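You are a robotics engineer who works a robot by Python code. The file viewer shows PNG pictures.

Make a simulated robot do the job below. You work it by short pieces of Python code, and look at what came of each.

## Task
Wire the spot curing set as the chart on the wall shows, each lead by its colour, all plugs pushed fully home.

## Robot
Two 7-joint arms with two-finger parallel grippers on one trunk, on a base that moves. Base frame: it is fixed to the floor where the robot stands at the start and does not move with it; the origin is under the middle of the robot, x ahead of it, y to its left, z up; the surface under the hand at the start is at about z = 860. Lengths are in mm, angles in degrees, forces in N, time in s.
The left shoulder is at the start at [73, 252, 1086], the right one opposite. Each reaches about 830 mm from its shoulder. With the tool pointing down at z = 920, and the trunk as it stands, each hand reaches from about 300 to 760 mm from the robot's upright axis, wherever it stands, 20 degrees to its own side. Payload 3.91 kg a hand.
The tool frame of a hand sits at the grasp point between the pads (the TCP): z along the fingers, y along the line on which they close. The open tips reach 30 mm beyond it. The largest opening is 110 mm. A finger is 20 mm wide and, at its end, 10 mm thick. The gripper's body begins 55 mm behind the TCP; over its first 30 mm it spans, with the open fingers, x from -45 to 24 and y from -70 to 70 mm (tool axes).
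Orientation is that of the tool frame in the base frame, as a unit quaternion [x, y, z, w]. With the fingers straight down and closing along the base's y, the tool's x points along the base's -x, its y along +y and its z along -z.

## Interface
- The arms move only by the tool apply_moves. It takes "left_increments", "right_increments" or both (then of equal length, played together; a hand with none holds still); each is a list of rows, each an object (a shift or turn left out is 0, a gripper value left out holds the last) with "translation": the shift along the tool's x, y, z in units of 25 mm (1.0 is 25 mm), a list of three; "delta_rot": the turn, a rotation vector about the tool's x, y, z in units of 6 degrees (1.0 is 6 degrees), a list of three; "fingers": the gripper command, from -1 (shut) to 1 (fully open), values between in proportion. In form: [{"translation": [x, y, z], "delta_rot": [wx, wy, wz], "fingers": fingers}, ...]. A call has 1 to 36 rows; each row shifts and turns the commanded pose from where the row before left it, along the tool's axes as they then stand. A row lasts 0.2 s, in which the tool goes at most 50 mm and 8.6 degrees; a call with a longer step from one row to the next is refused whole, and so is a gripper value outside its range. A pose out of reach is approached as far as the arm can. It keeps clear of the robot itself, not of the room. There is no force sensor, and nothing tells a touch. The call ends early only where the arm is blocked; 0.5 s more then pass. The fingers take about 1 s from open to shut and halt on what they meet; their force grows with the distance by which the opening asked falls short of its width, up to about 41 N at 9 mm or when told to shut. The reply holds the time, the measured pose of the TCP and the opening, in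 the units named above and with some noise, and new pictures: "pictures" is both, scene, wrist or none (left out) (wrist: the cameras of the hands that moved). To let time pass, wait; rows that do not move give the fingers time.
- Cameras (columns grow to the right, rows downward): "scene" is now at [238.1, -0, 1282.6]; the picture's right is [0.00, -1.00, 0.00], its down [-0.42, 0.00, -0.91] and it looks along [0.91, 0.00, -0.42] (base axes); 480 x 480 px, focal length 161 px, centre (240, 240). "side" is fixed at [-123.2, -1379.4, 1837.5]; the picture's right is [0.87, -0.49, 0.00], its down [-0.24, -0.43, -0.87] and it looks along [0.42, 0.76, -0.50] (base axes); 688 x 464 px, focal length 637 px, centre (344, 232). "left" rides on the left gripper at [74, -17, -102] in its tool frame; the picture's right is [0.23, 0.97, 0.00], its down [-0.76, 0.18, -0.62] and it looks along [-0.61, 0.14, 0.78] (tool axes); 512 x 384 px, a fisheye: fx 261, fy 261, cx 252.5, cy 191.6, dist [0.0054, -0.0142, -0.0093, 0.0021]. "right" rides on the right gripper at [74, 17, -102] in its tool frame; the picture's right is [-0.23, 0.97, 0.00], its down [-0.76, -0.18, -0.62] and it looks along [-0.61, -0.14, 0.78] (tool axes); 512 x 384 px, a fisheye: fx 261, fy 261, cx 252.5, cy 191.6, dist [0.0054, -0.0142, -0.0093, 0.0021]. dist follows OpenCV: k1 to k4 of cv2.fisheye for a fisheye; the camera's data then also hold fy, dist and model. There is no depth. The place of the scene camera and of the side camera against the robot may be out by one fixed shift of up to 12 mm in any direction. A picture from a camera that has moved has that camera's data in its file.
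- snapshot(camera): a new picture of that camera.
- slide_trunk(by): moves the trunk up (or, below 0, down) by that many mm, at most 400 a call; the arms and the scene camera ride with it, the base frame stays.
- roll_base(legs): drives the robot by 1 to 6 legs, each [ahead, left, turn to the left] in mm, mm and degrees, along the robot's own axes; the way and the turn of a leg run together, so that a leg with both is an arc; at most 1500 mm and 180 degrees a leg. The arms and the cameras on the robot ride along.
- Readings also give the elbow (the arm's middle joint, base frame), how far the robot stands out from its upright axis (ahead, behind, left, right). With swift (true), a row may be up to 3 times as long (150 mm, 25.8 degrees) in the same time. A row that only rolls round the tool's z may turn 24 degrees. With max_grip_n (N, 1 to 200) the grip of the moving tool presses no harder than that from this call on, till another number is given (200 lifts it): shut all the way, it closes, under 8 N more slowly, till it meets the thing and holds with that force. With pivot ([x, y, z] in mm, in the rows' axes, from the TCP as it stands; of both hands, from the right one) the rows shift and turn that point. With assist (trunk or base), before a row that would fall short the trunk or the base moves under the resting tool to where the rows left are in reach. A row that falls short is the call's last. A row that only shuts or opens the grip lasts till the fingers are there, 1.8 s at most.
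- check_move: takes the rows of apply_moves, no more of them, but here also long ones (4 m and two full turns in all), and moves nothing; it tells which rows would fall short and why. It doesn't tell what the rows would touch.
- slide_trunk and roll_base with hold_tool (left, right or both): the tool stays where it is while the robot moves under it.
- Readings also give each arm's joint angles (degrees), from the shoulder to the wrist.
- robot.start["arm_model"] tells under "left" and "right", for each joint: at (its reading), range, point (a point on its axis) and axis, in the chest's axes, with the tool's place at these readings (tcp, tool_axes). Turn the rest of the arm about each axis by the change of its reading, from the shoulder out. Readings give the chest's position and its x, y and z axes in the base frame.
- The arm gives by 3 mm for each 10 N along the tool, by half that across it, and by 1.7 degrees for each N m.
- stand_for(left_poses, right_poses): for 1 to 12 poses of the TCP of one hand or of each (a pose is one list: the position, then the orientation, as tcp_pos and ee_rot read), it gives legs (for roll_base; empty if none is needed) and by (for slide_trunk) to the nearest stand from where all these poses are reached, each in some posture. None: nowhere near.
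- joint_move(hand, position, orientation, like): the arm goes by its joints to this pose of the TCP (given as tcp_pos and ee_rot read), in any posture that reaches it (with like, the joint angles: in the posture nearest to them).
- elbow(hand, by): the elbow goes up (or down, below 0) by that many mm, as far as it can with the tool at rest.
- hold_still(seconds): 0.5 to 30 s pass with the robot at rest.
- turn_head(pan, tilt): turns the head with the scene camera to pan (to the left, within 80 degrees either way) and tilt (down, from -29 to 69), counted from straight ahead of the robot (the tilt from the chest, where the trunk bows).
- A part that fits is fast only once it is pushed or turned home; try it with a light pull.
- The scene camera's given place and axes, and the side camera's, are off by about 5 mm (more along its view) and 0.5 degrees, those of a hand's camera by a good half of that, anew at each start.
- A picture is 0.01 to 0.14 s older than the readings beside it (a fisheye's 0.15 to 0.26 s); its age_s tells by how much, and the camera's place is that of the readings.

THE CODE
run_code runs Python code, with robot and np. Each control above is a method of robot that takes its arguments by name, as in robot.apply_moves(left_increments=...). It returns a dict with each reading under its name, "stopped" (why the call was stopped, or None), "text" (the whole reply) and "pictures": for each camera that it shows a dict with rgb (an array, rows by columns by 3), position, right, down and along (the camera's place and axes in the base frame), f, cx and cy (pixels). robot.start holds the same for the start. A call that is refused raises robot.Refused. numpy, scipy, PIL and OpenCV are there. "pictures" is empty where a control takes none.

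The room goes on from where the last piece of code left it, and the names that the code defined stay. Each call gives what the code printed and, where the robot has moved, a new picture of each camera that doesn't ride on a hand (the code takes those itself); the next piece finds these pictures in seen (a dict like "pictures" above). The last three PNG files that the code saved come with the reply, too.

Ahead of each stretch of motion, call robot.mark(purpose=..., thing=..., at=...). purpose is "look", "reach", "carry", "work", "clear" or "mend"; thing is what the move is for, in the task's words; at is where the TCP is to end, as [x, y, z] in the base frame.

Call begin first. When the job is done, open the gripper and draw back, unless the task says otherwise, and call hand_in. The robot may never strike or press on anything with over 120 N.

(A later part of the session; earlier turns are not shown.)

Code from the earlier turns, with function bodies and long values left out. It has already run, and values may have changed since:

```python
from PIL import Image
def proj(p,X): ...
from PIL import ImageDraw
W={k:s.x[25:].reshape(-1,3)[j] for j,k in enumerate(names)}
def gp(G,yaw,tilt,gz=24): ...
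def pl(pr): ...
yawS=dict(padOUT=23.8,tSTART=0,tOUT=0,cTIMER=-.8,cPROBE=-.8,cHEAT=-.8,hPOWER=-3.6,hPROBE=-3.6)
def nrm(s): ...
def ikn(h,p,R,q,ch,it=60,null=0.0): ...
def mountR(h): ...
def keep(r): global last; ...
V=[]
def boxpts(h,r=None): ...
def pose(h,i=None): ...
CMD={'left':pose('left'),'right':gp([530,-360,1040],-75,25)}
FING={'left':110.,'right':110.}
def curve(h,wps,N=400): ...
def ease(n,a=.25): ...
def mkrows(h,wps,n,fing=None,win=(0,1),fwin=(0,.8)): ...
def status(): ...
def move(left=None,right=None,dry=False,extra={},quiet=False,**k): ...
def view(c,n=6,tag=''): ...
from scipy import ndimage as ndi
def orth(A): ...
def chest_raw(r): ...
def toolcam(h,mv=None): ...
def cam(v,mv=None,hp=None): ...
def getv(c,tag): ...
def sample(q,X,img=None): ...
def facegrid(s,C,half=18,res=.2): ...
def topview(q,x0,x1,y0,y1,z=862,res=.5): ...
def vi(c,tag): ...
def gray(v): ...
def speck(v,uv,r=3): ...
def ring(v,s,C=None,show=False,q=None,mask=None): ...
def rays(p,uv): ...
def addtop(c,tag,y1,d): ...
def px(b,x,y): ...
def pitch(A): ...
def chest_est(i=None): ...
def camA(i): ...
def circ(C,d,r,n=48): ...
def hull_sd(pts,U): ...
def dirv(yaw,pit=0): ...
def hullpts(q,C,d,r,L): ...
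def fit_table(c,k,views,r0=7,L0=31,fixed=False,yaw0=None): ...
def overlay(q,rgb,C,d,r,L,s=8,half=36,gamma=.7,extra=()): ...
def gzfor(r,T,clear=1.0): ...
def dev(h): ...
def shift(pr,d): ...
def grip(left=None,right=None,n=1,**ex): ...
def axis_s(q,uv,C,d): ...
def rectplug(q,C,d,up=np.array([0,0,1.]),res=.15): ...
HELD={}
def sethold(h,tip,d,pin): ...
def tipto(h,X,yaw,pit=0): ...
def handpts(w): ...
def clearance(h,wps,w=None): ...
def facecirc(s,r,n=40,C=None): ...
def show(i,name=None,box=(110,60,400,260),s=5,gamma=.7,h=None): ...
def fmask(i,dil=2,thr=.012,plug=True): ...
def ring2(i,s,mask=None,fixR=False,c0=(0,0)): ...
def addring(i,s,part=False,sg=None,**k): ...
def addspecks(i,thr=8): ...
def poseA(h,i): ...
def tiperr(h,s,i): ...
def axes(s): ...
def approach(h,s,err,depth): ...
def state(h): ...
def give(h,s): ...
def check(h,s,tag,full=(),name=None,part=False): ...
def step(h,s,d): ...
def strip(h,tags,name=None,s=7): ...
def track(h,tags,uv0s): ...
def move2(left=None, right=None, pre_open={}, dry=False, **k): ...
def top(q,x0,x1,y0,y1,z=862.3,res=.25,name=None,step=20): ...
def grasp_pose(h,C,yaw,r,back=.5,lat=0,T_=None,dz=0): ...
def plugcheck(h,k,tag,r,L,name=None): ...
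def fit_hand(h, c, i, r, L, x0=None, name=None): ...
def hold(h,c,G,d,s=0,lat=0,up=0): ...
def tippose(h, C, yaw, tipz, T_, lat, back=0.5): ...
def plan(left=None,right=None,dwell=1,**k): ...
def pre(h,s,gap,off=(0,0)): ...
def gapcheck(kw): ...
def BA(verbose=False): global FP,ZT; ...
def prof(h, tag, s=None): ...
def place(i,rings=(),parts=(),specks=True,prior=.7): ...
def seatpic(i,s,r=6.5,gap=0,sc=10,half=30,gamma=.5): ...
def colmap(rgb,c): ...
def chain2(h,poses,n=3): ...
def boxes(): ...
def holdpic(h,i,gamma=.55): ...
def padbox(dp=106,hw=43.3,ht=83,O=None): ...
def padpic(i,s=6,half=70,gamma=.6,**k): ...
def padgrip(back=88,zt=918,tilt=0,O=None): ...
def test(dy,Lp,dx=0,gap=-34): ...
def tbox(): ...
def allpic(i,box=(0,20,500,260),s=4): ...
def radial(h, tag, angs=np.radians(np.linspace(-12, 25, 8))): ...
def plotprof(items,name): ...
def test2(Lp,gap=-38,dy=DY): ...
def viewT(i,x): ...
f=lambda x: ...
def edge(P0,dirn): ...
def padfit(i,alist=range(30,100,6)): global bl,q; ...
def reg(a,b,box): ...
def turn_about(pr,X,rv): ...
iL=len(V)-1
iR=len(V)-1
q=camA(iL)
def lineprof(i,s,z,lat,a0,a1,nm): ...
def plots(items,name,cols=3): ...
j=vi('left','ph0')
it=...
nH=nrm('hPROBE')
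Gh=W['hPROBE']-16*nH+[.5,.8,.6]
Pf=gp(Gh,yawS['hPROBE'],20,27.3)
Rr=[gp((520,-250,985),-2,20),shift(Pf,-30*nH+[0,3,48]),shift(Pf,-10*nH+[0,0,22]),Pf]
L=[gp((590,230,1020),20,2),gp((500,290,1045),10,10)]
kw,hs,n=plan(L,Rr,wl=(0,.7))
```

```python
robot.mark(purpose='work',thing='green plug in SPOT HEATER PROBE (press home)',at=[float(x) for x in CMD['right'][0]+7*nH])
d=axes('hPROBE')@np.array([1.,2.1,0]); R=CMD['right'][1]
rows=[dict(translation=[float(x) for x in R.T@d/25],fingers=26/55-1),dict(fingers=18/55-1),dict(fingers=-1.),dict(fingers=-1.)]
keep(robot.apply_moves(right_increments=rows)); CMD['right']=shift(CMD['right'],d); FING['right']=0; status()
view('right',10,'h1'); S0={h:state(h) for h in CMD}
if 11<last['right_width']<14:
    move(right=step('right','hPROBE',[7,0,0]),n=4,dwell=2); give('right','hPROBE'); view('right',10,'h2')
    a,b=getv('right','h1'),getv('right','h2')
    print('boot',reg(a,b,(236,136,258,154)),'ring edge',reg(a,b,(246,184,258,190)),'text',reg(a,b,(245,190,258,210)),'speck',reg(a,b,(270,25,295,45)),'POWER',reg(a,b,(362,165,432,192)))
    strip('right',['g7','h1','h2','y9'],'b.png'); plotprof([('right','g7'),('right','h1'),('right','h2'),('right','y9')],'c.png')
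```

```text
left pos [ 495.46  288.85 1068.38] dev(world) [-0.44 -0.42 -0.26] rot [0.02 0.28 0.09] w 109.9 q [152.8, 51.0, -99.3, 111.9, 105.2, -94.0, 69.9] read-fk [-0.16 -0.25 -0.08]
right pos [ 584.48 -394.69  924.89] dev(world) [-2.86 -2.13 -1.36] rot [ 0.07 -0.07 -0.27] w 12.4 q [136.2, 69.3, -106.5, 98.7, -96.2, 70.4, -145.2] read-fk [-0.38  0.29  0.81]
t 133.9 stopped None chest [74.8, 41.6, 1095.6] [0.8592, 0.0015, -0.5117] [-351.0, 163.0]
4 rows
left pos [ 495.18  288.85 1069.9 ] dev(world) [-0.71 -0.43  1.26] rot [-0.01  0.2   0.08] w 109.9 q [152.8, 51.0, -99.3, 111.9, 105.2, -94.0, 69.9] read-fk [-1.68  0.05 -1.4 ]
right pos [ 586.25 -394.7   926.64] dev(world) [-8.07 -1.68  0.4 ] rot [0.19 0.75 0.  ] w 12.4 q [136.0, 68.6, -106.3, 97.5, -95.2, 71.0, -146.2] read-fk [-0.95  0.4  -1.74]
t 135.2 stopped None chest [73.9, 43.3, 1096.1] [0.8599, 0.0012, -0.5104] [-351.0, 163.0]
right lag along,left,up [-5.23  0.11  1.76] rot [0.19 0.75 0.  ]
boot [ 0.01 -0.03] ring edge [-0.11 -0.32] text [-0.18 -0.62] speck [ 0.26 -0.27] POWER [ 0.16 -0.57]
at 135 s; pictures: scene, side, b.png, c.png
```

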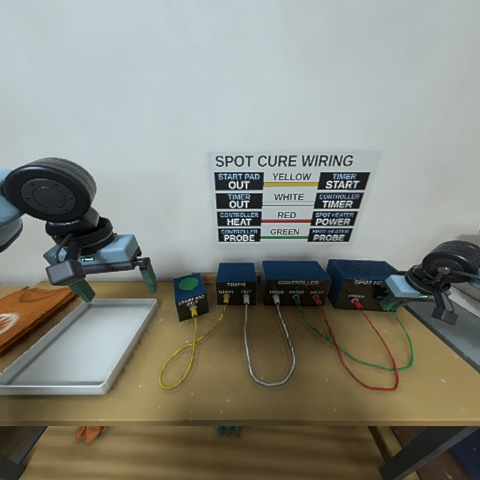

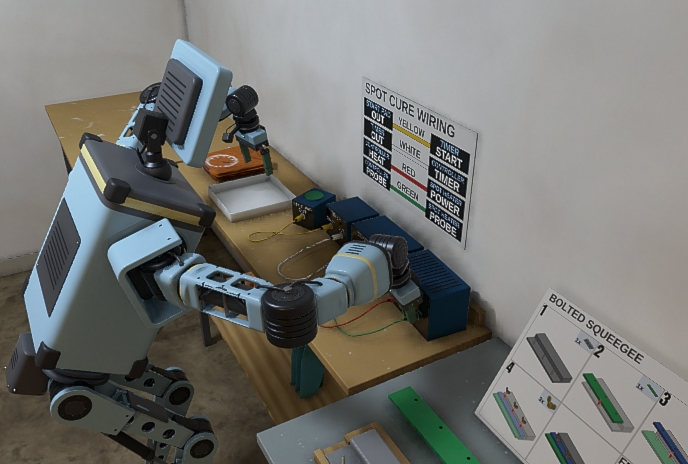

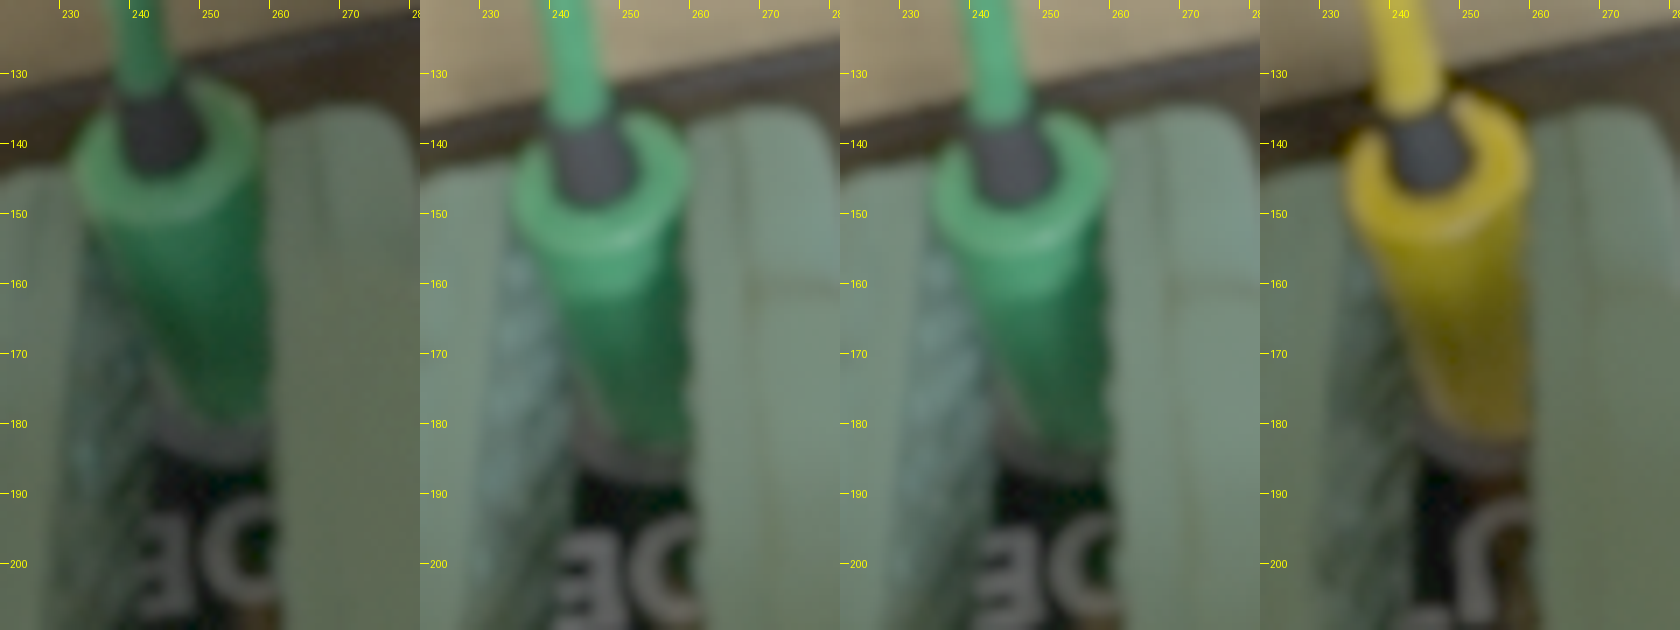

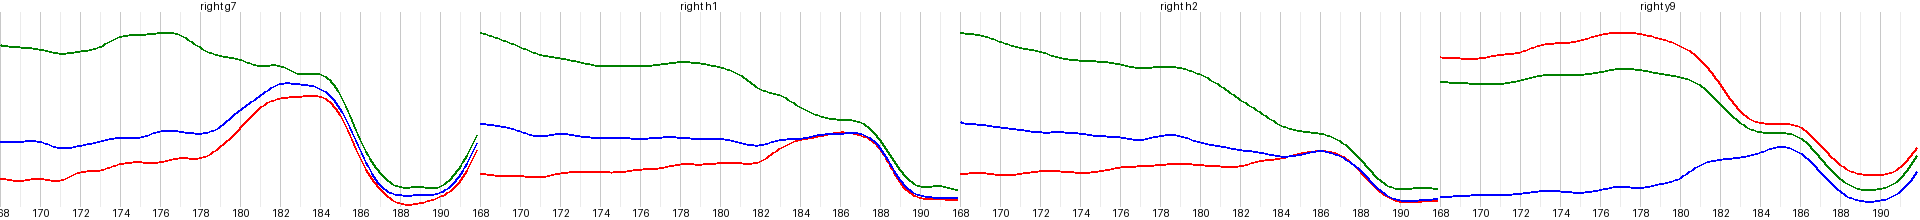

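```python
move(right=step('right','hPROBE',[-9.5,0,0]),n=3,dwell=2); give('right','hPROBE'); view('right',10,'h3')
a,b=getv('right','h2'),getv('right','h3')
print('boot',reg(a,b,(236,136,258,154)),'ring edge',reg(a,b,(246,184,258,191)),'text',reg(a,b,(245,190,258,210)),'speck',reg(a,b,(270,25,295,45)),'POWER',reg(a,b,(362,165,432,192)))
strip('right',['h1','h2','h3'],'b.png'); plotprof([('right','h1'),('right','h2'),('right','h3')],'c.png')
```

```text
3 rows
left pos [ 495.51  288.8  1067.9 ] dev(world) [-0.38 -0.48 -0.74] rot [-0.03  0.26  0.07] w 109.9 q [152.8, 51.0, -99.2, 111.9, 105.2, -94.0, 69.9] read-fk [ 0.79  1.6  -0.2 ]
right pos [ 583.84 -393.97  924.52] dev(world) [-1.01 -1.56 -1.73] rot [ 0.13 -0.33  0.01] w 12.4 q [136.0, 69.6, -106.1, 99.1, -96.4, 70.3, -145.3] read-fk [0.86 0.07 0.88]
t 136.5 stopped None chest [76.7, 41.8, 1096.1] [0.8587, 0.0017, -0.5124] [-351.0, 163.0]
right lag along,left,up [ 1.81  0.68 -0.37] rot [ 0.13 -0.33  0.01]
boot [-0.04  0.06] ring edge [0.53 0.31] text [0.33 0.46] speck [-0.04 -0.16] POWER [-0.04  0.3 ]
at 137 s; pictures: scene, side, b.png, c.png
```

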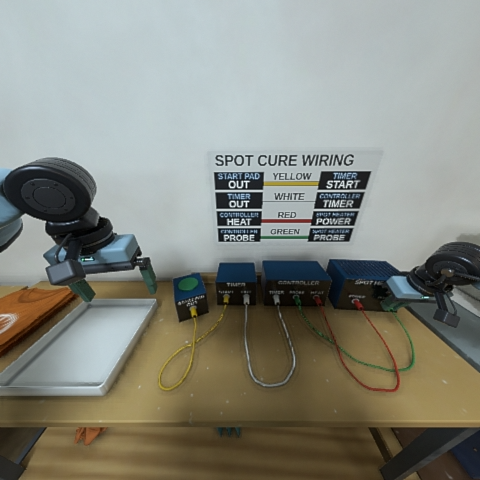

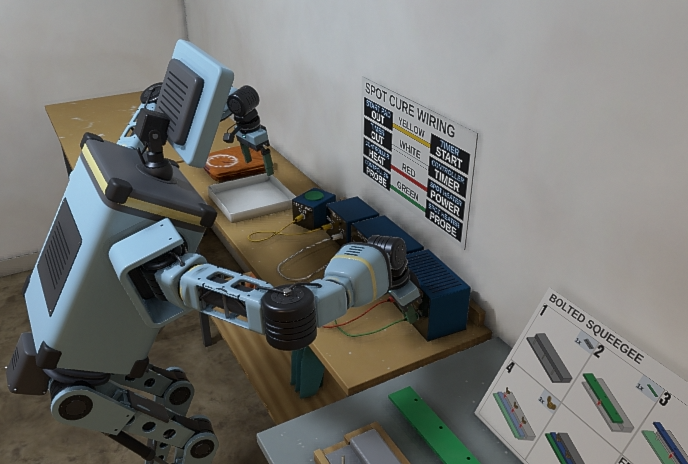

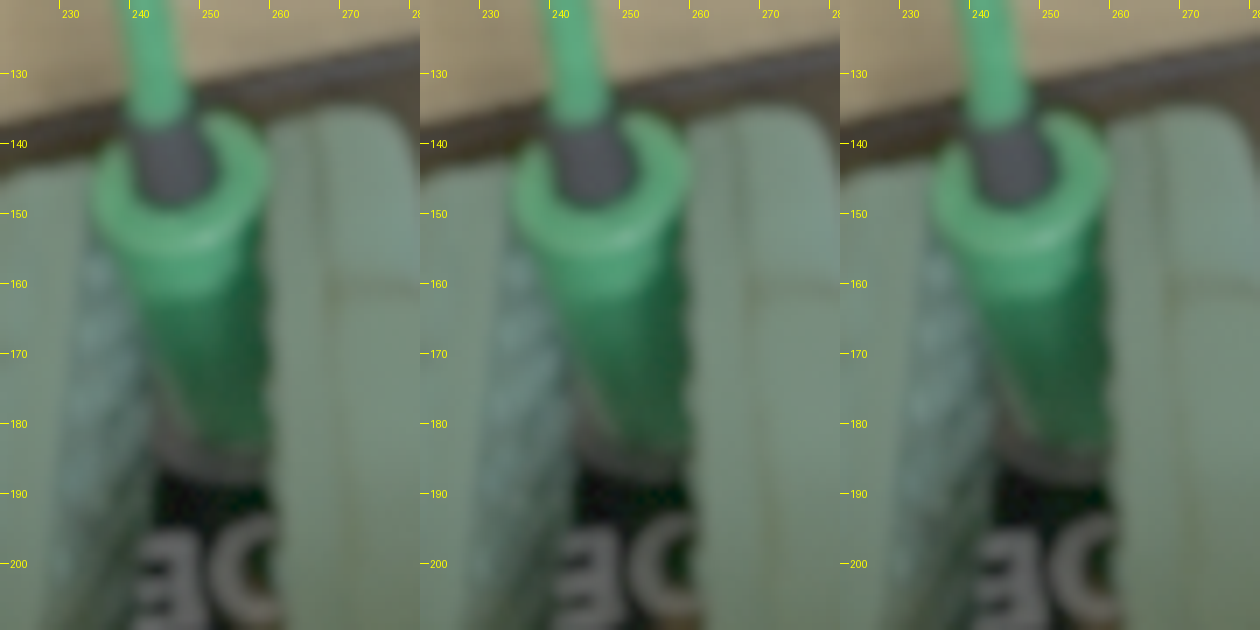

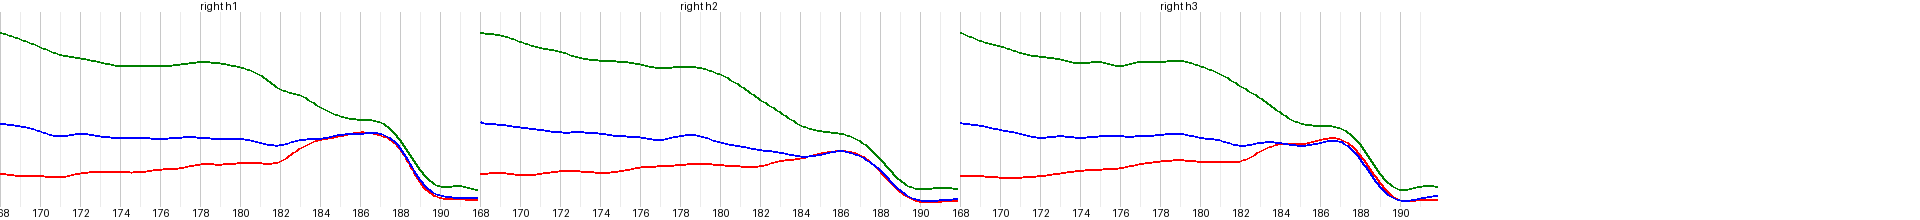

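```python
Rr=[shift(CMD['right'],-12*nH+[0,0,28]),gp((545,-385,975),-3,18),gp((480,-350,1045),-3,12)]
print(clearance('right',Rr,32))
robot.mark(purpose='clear',thing='green plug in SPOT HEATER PROBE',at=[float(x) for x in Rr[-1][0]])
grip(right=32)
move(right=Rr,fr=110,fwr=(.45,1),n=9,dwell=2)
sc=view('scene',10,'end'); view('right',8,'end'); view('left',8,'end'); sd=view('side',6,'end')
Image.fromarray(sc['rgb']).crop((140,140,430,410)).resize((1450,1350),Image.BICUBIC).save('a.png')
Image.fromarray(np.vstack([np.array(Image.fromarray((255*(getv(h,'end')['rgb'][:260]/255.)**.75).astype(np.uint8)).rotate(180).resize((1792,910),Image.BICUBIC)) for h in('left','right')])).save('b.png')
Image.fromarray(np.hstack([np.array(Image.fromarray(v['rgb']).crop((190,130,510,400)).resize((960,810),Image.BICUBIC)) for v in(V[12],sd)])).save('c.png')
```

```text
(6.8, 'h', np.float64(0.0), [-10.0, 10.0, 30.0])
left pos [ 495.61  288.62 1068.  ] dev(world) [-0.29 -0.65 -0.63] rot [-0.07  0.25  0.07] w 109.9 q [152.8, 51.0, -99.3, 111.9, 105.2, -93.9, 69.9] read-fk [0.49 0.98 0.8 ]
right pos [ 581.63 -394.34  925.91] dev(world) [-3.22 -1.93 -0.33] rot [ 0.12  0.11 -0.03] w 31.7 q [136.1, 69.7, -106.0, 99.2, -96.1, 70.9, -145.4] read-fk [-0.43 -0.46 -1.11]
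t 137.2 stopped None chest [74.3, 41.3, 1095.3] [0.859, 0.0014, -0.5119] [-351.0, 163.0]
9 rows
left pos [ 495.91  288.75 1069.24] dev(world) [ 0.01 -0.52  0.6 ] rot [-0.05  0.1   0.1 ] w 109.9 q [151.6, 51.1, -98.0, 111.9, 104.6, -94.5, 70.1] read-fk [-0.01  0.85 -0.24]
right pos [ 472.64 -348.91 1069.13] dev(world) [-2.38  0.83  0.65] rot [-0.13 -0.18 -0.37] w 109.8 q [154.3, 73.3, -98.5, 113.3, -80.2, 99.2, -136.4] read-fk [-0.24  0.31 -0.13]
t 139.5 stopped None chest [74.9, 41.8, 1097.1] [0.86, 0.0015, -0.5102] [-351.0, 163.0]
at 140 s; pictures: scene, side, a.png, b.png, c.png
```

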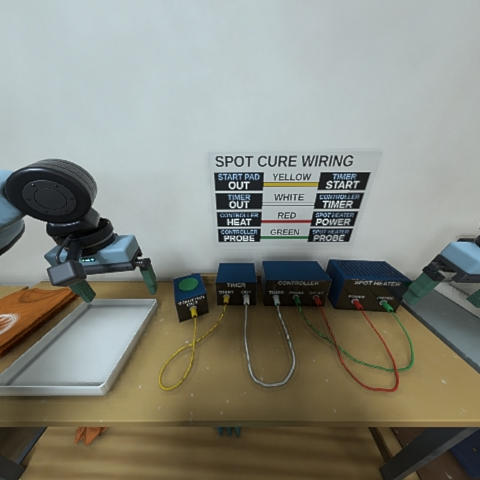

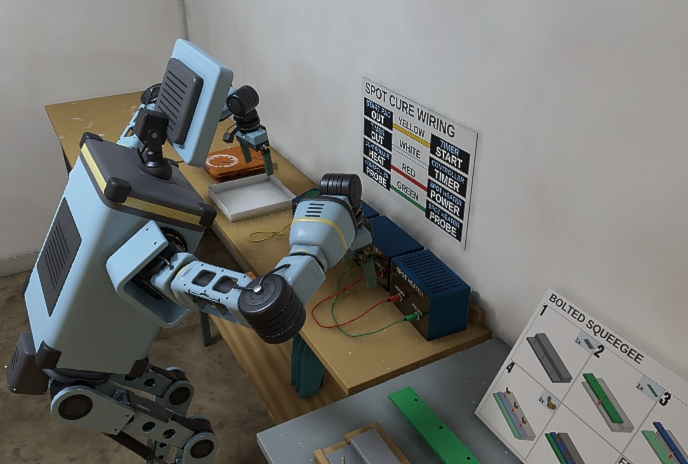

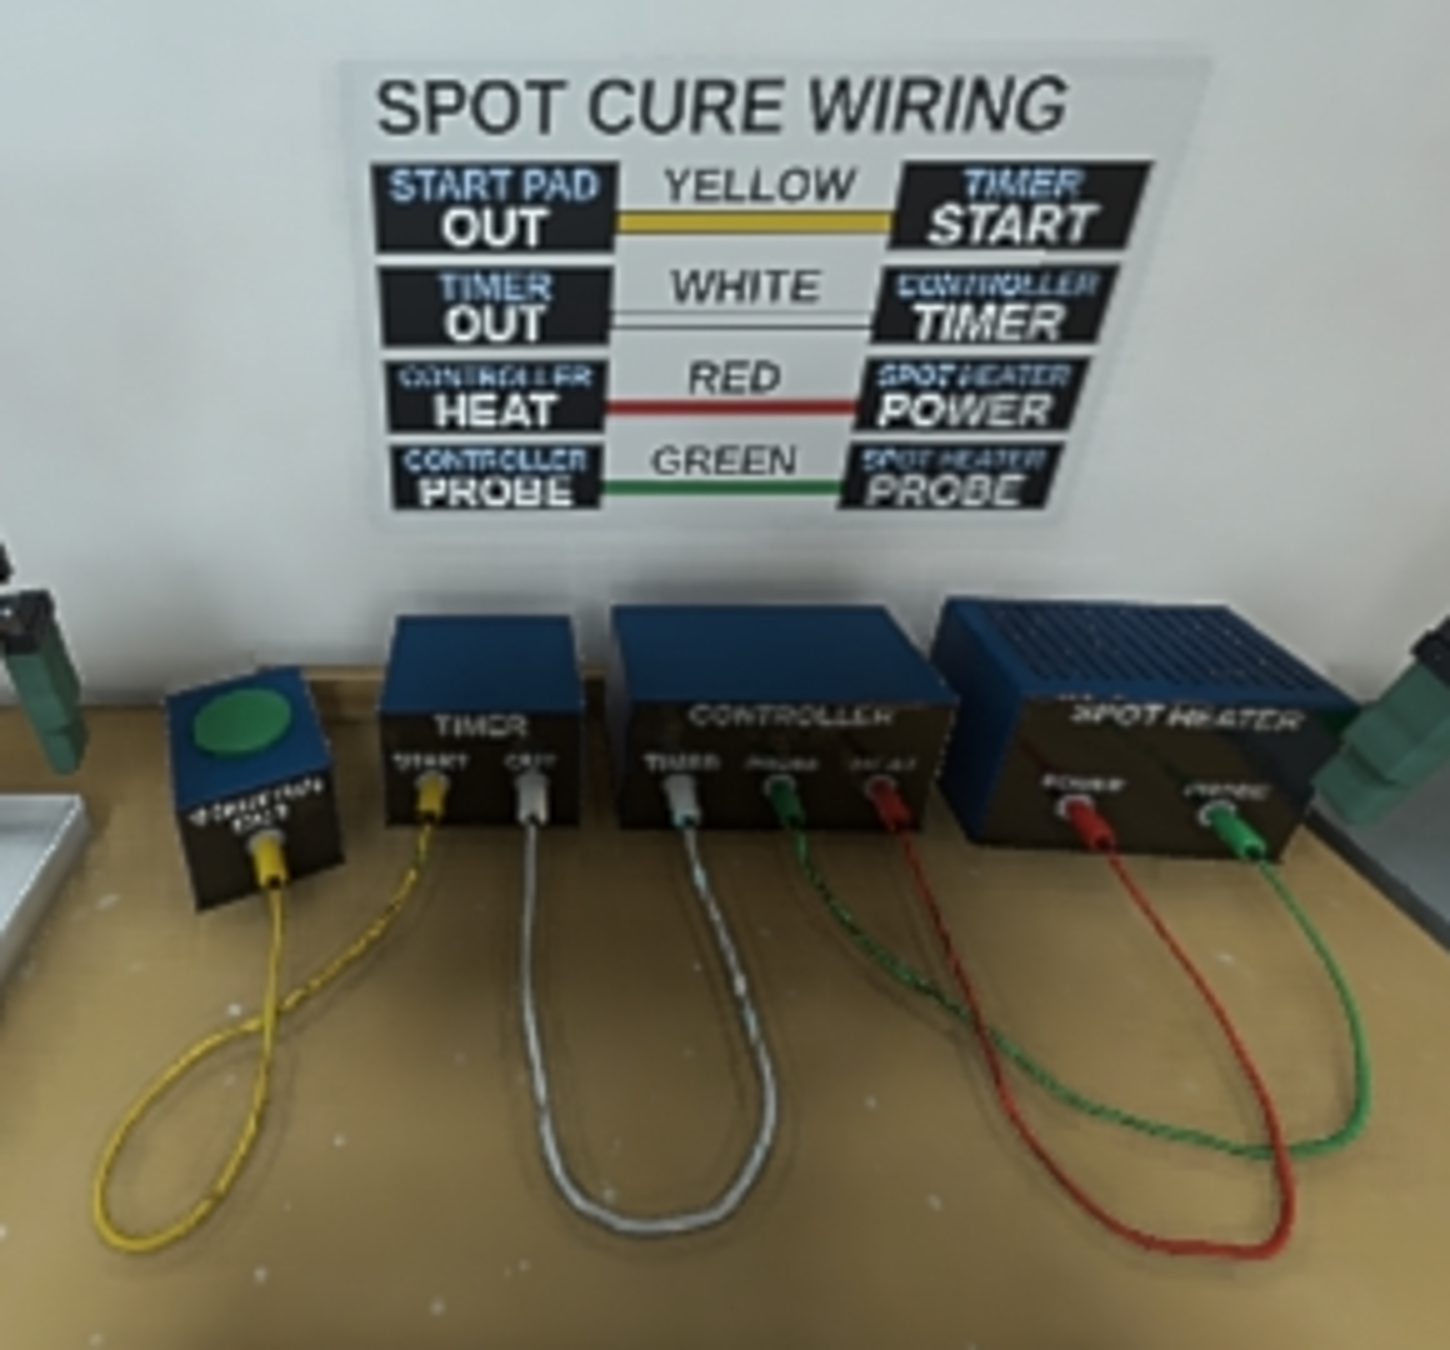

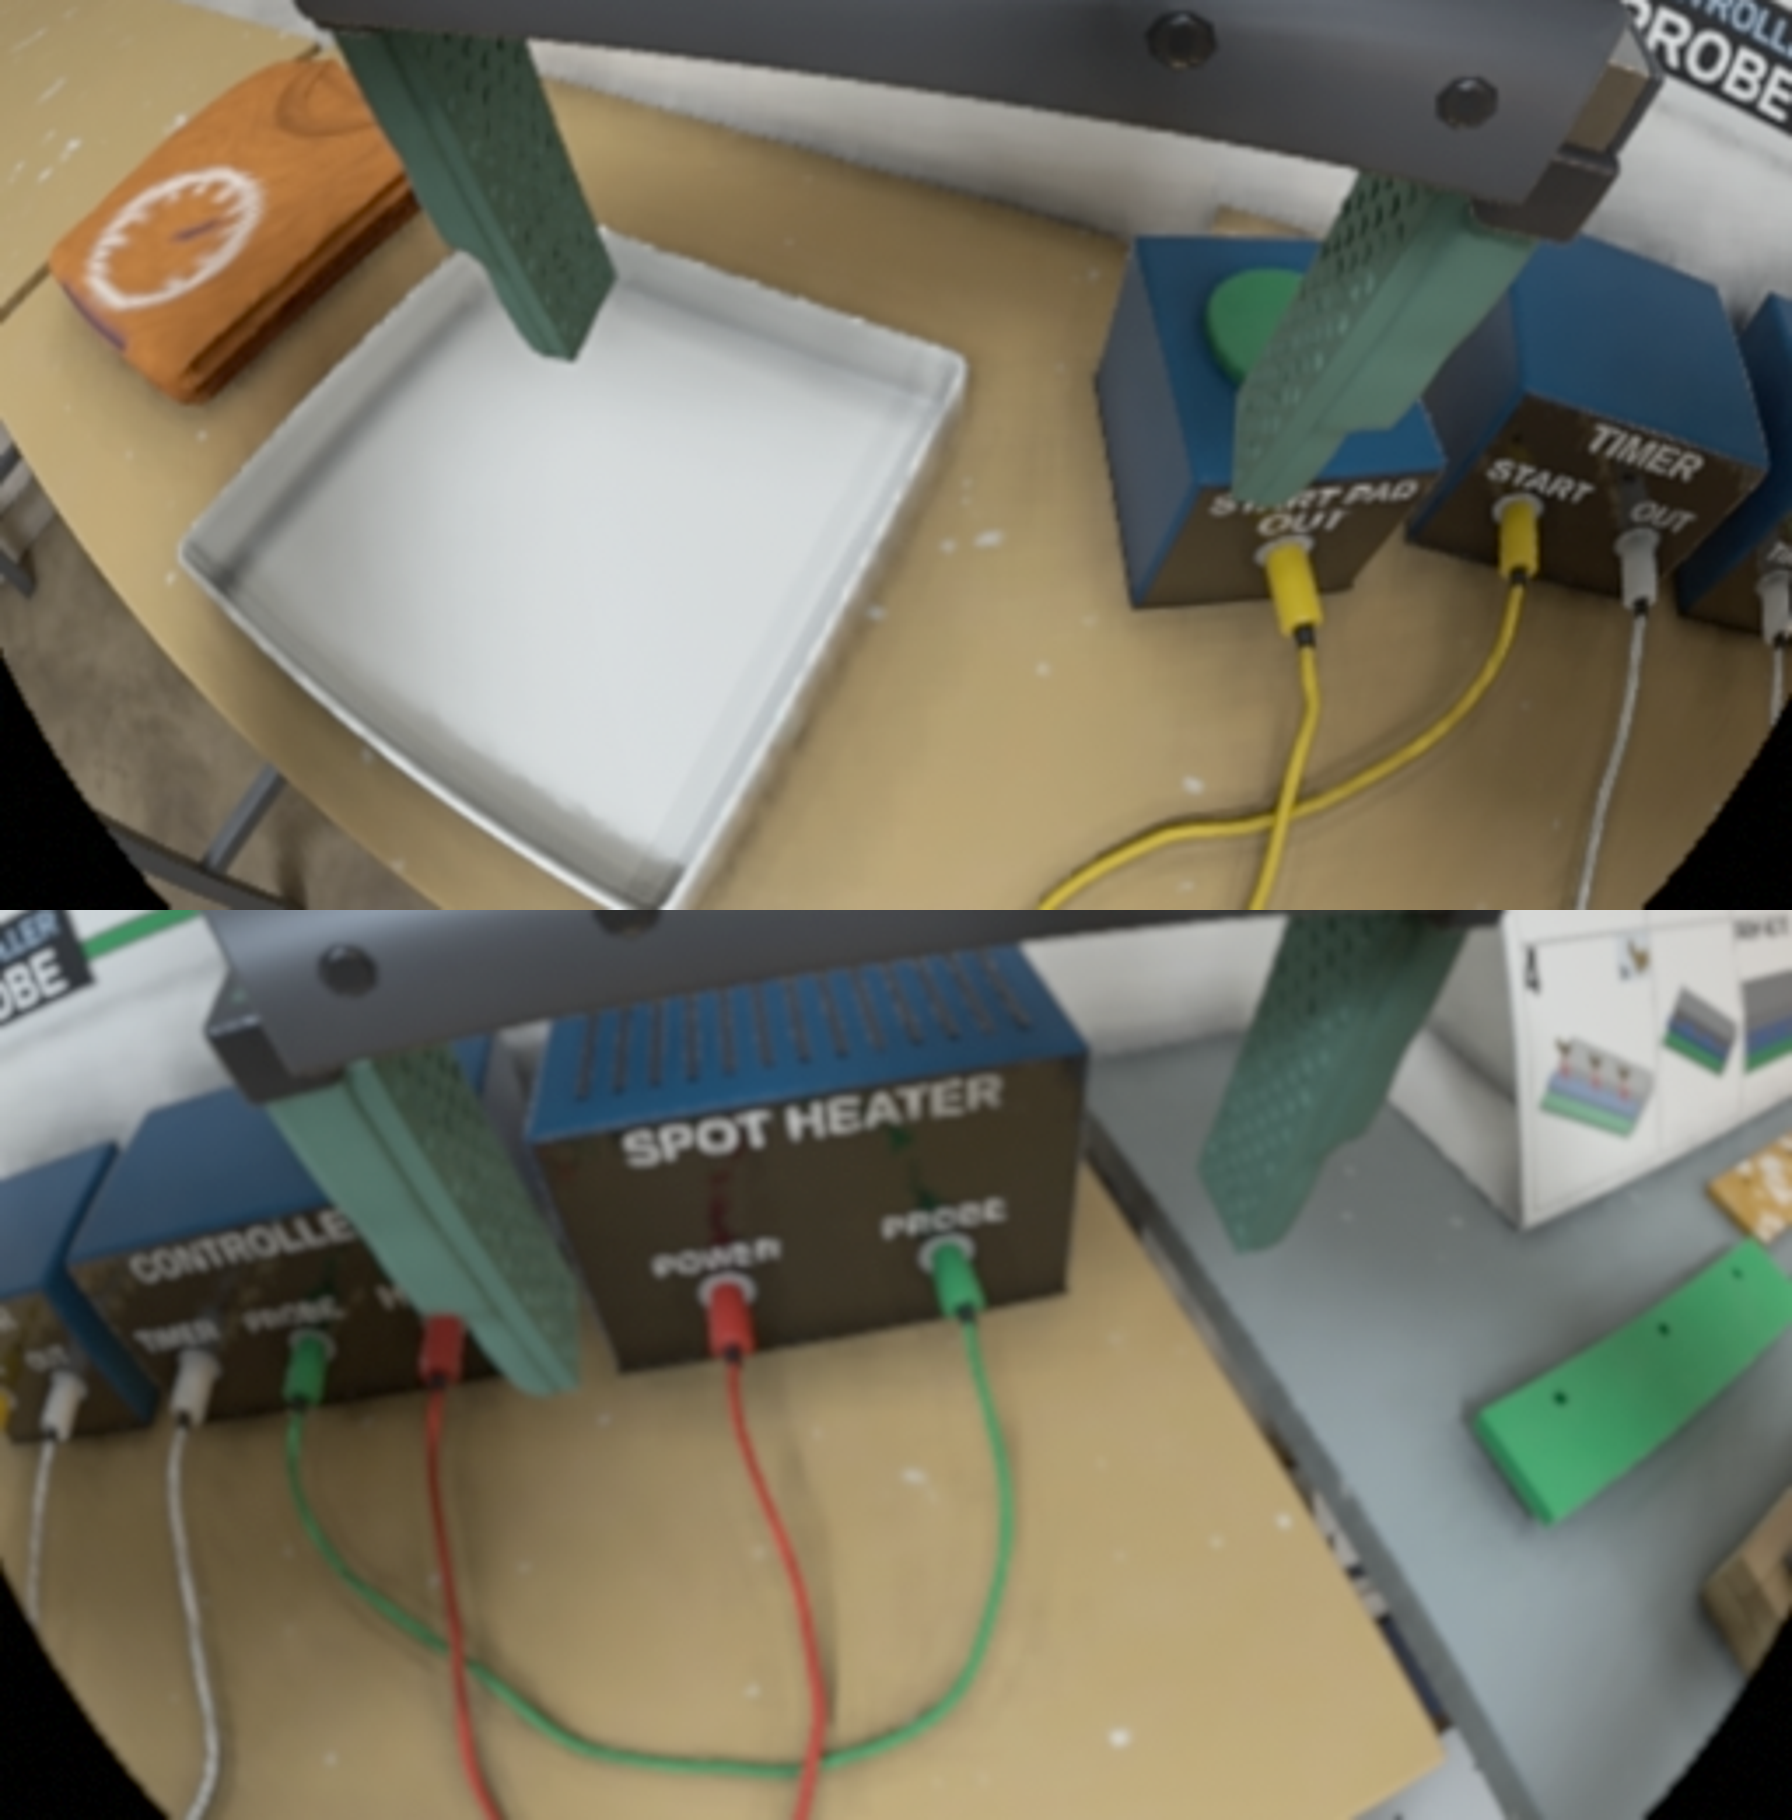

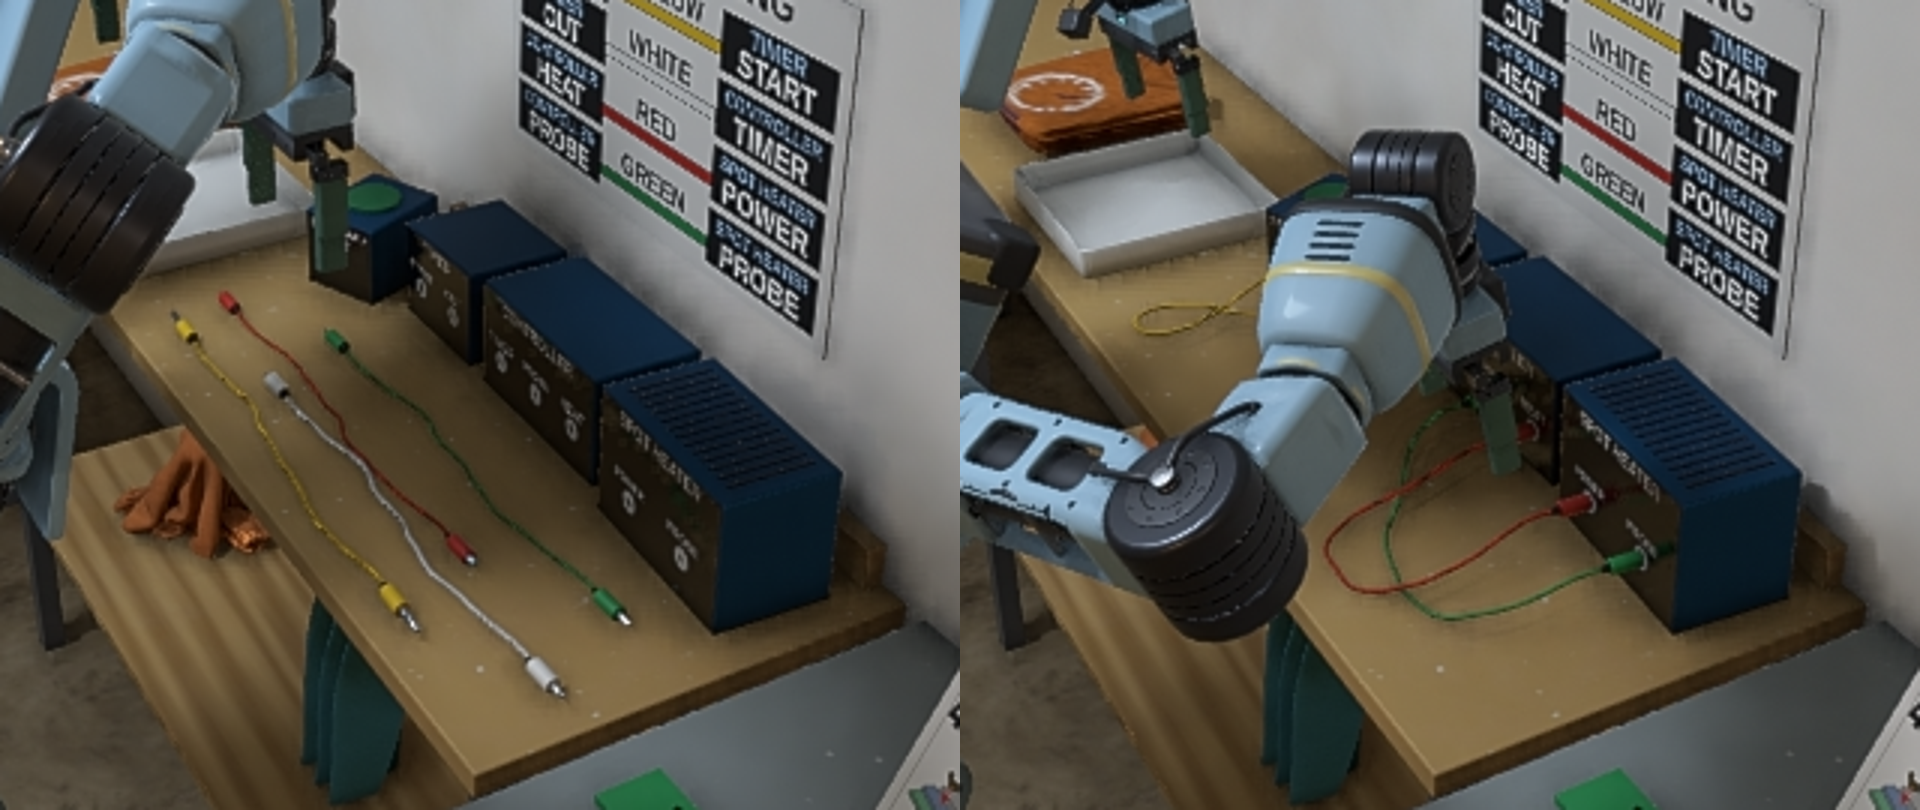

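```python
iL,iR=vi('left','end'),vi('right','end')
for i_ in(iL,iR): place(i_,[],[],prior=1.5)
row1=[seatpic(iL,s_,7,sc=10,half=22,gamma=.6) for s_ in('padOUT','tSTART','tOUT')]+[seatpic(iR,'cTIMER',7,sc=10,half=22,gamma=.6)]
row2=[seatpic(iR,s_,7,sc=10,half=22,gamma=.6) for s_ in('cPROBE','cHEAT','hPOWER','hPROBE')]
Image.fromarray(np.vstack([np.hstack(row1),np.hstack(row2)])).save('a.png')
```

```text
left end ['s1', 's11']
dv [-0.81 -0.01 -0.34  0.    0.01 -0.  ] res ['s1', 's11'] [ 0.1 -0.1 -0.1 -0.1]
right end ['s5', 's13', 's14', 's20', 's21', 's22']
dv [ 0.55 -0.84 -0.13 -0.01 -0.01 -0.01] res ['s5', 's13', 's14', 's20', 's21', 's22'] [ 0.3 -0.1 -0.3  0.   0.6  0.2  0.4 -0.2 -0.7  0.7 -0.7 -0.2]
at 140 s; pictures: a.png
```

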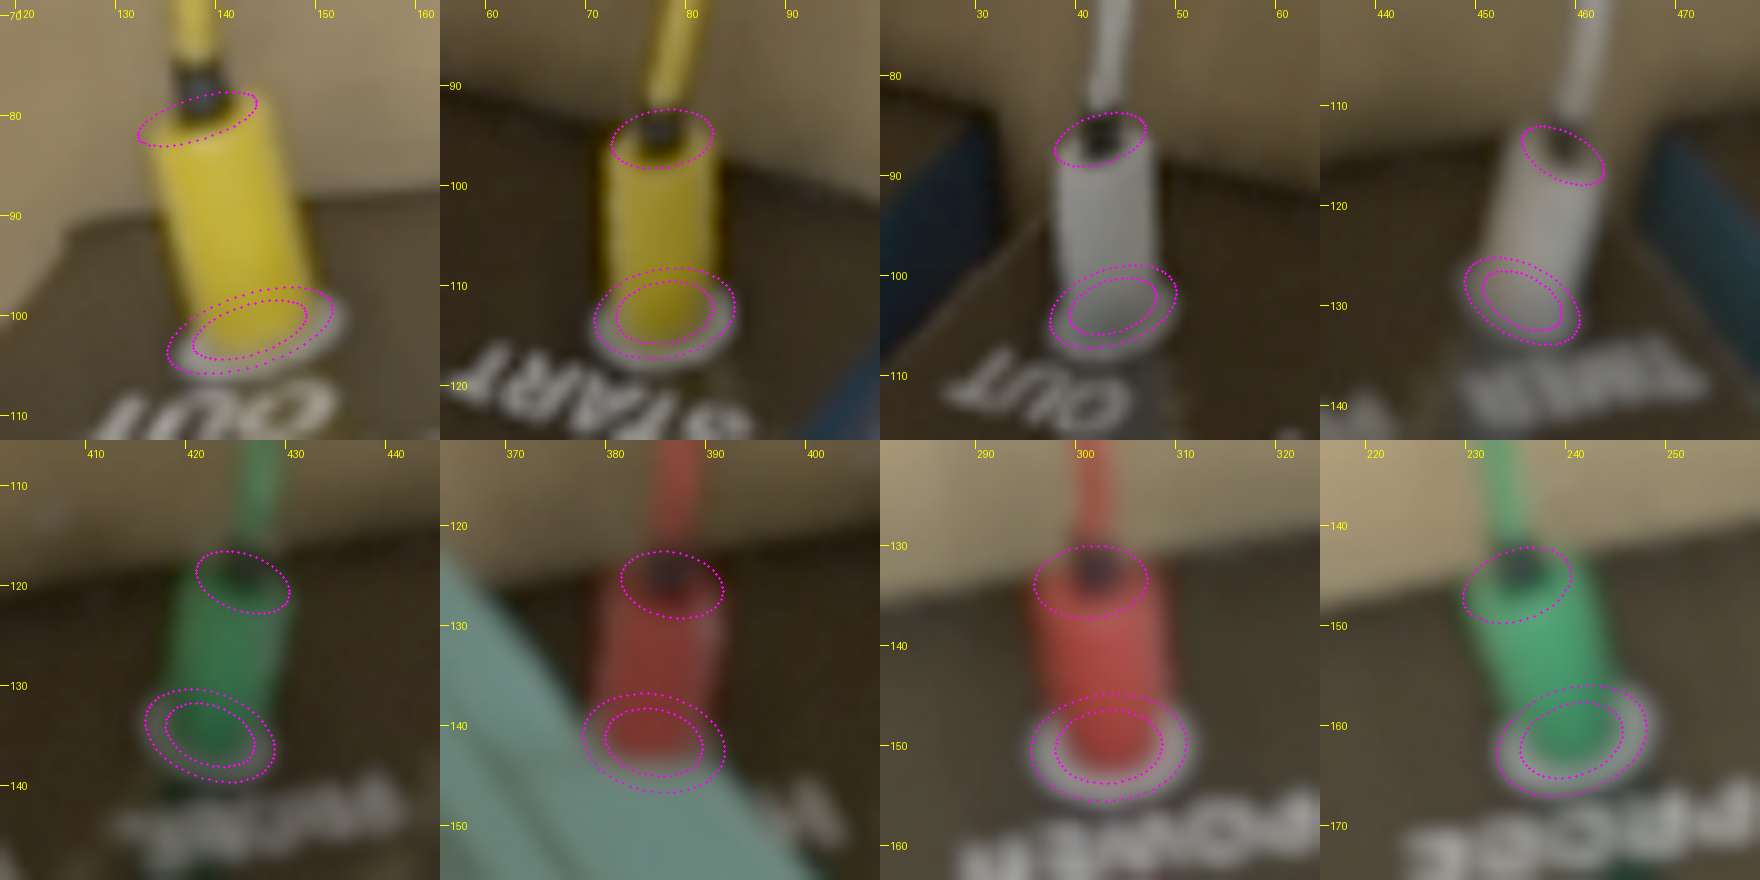

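Request:
hand_in()

```text
Handed in.
```

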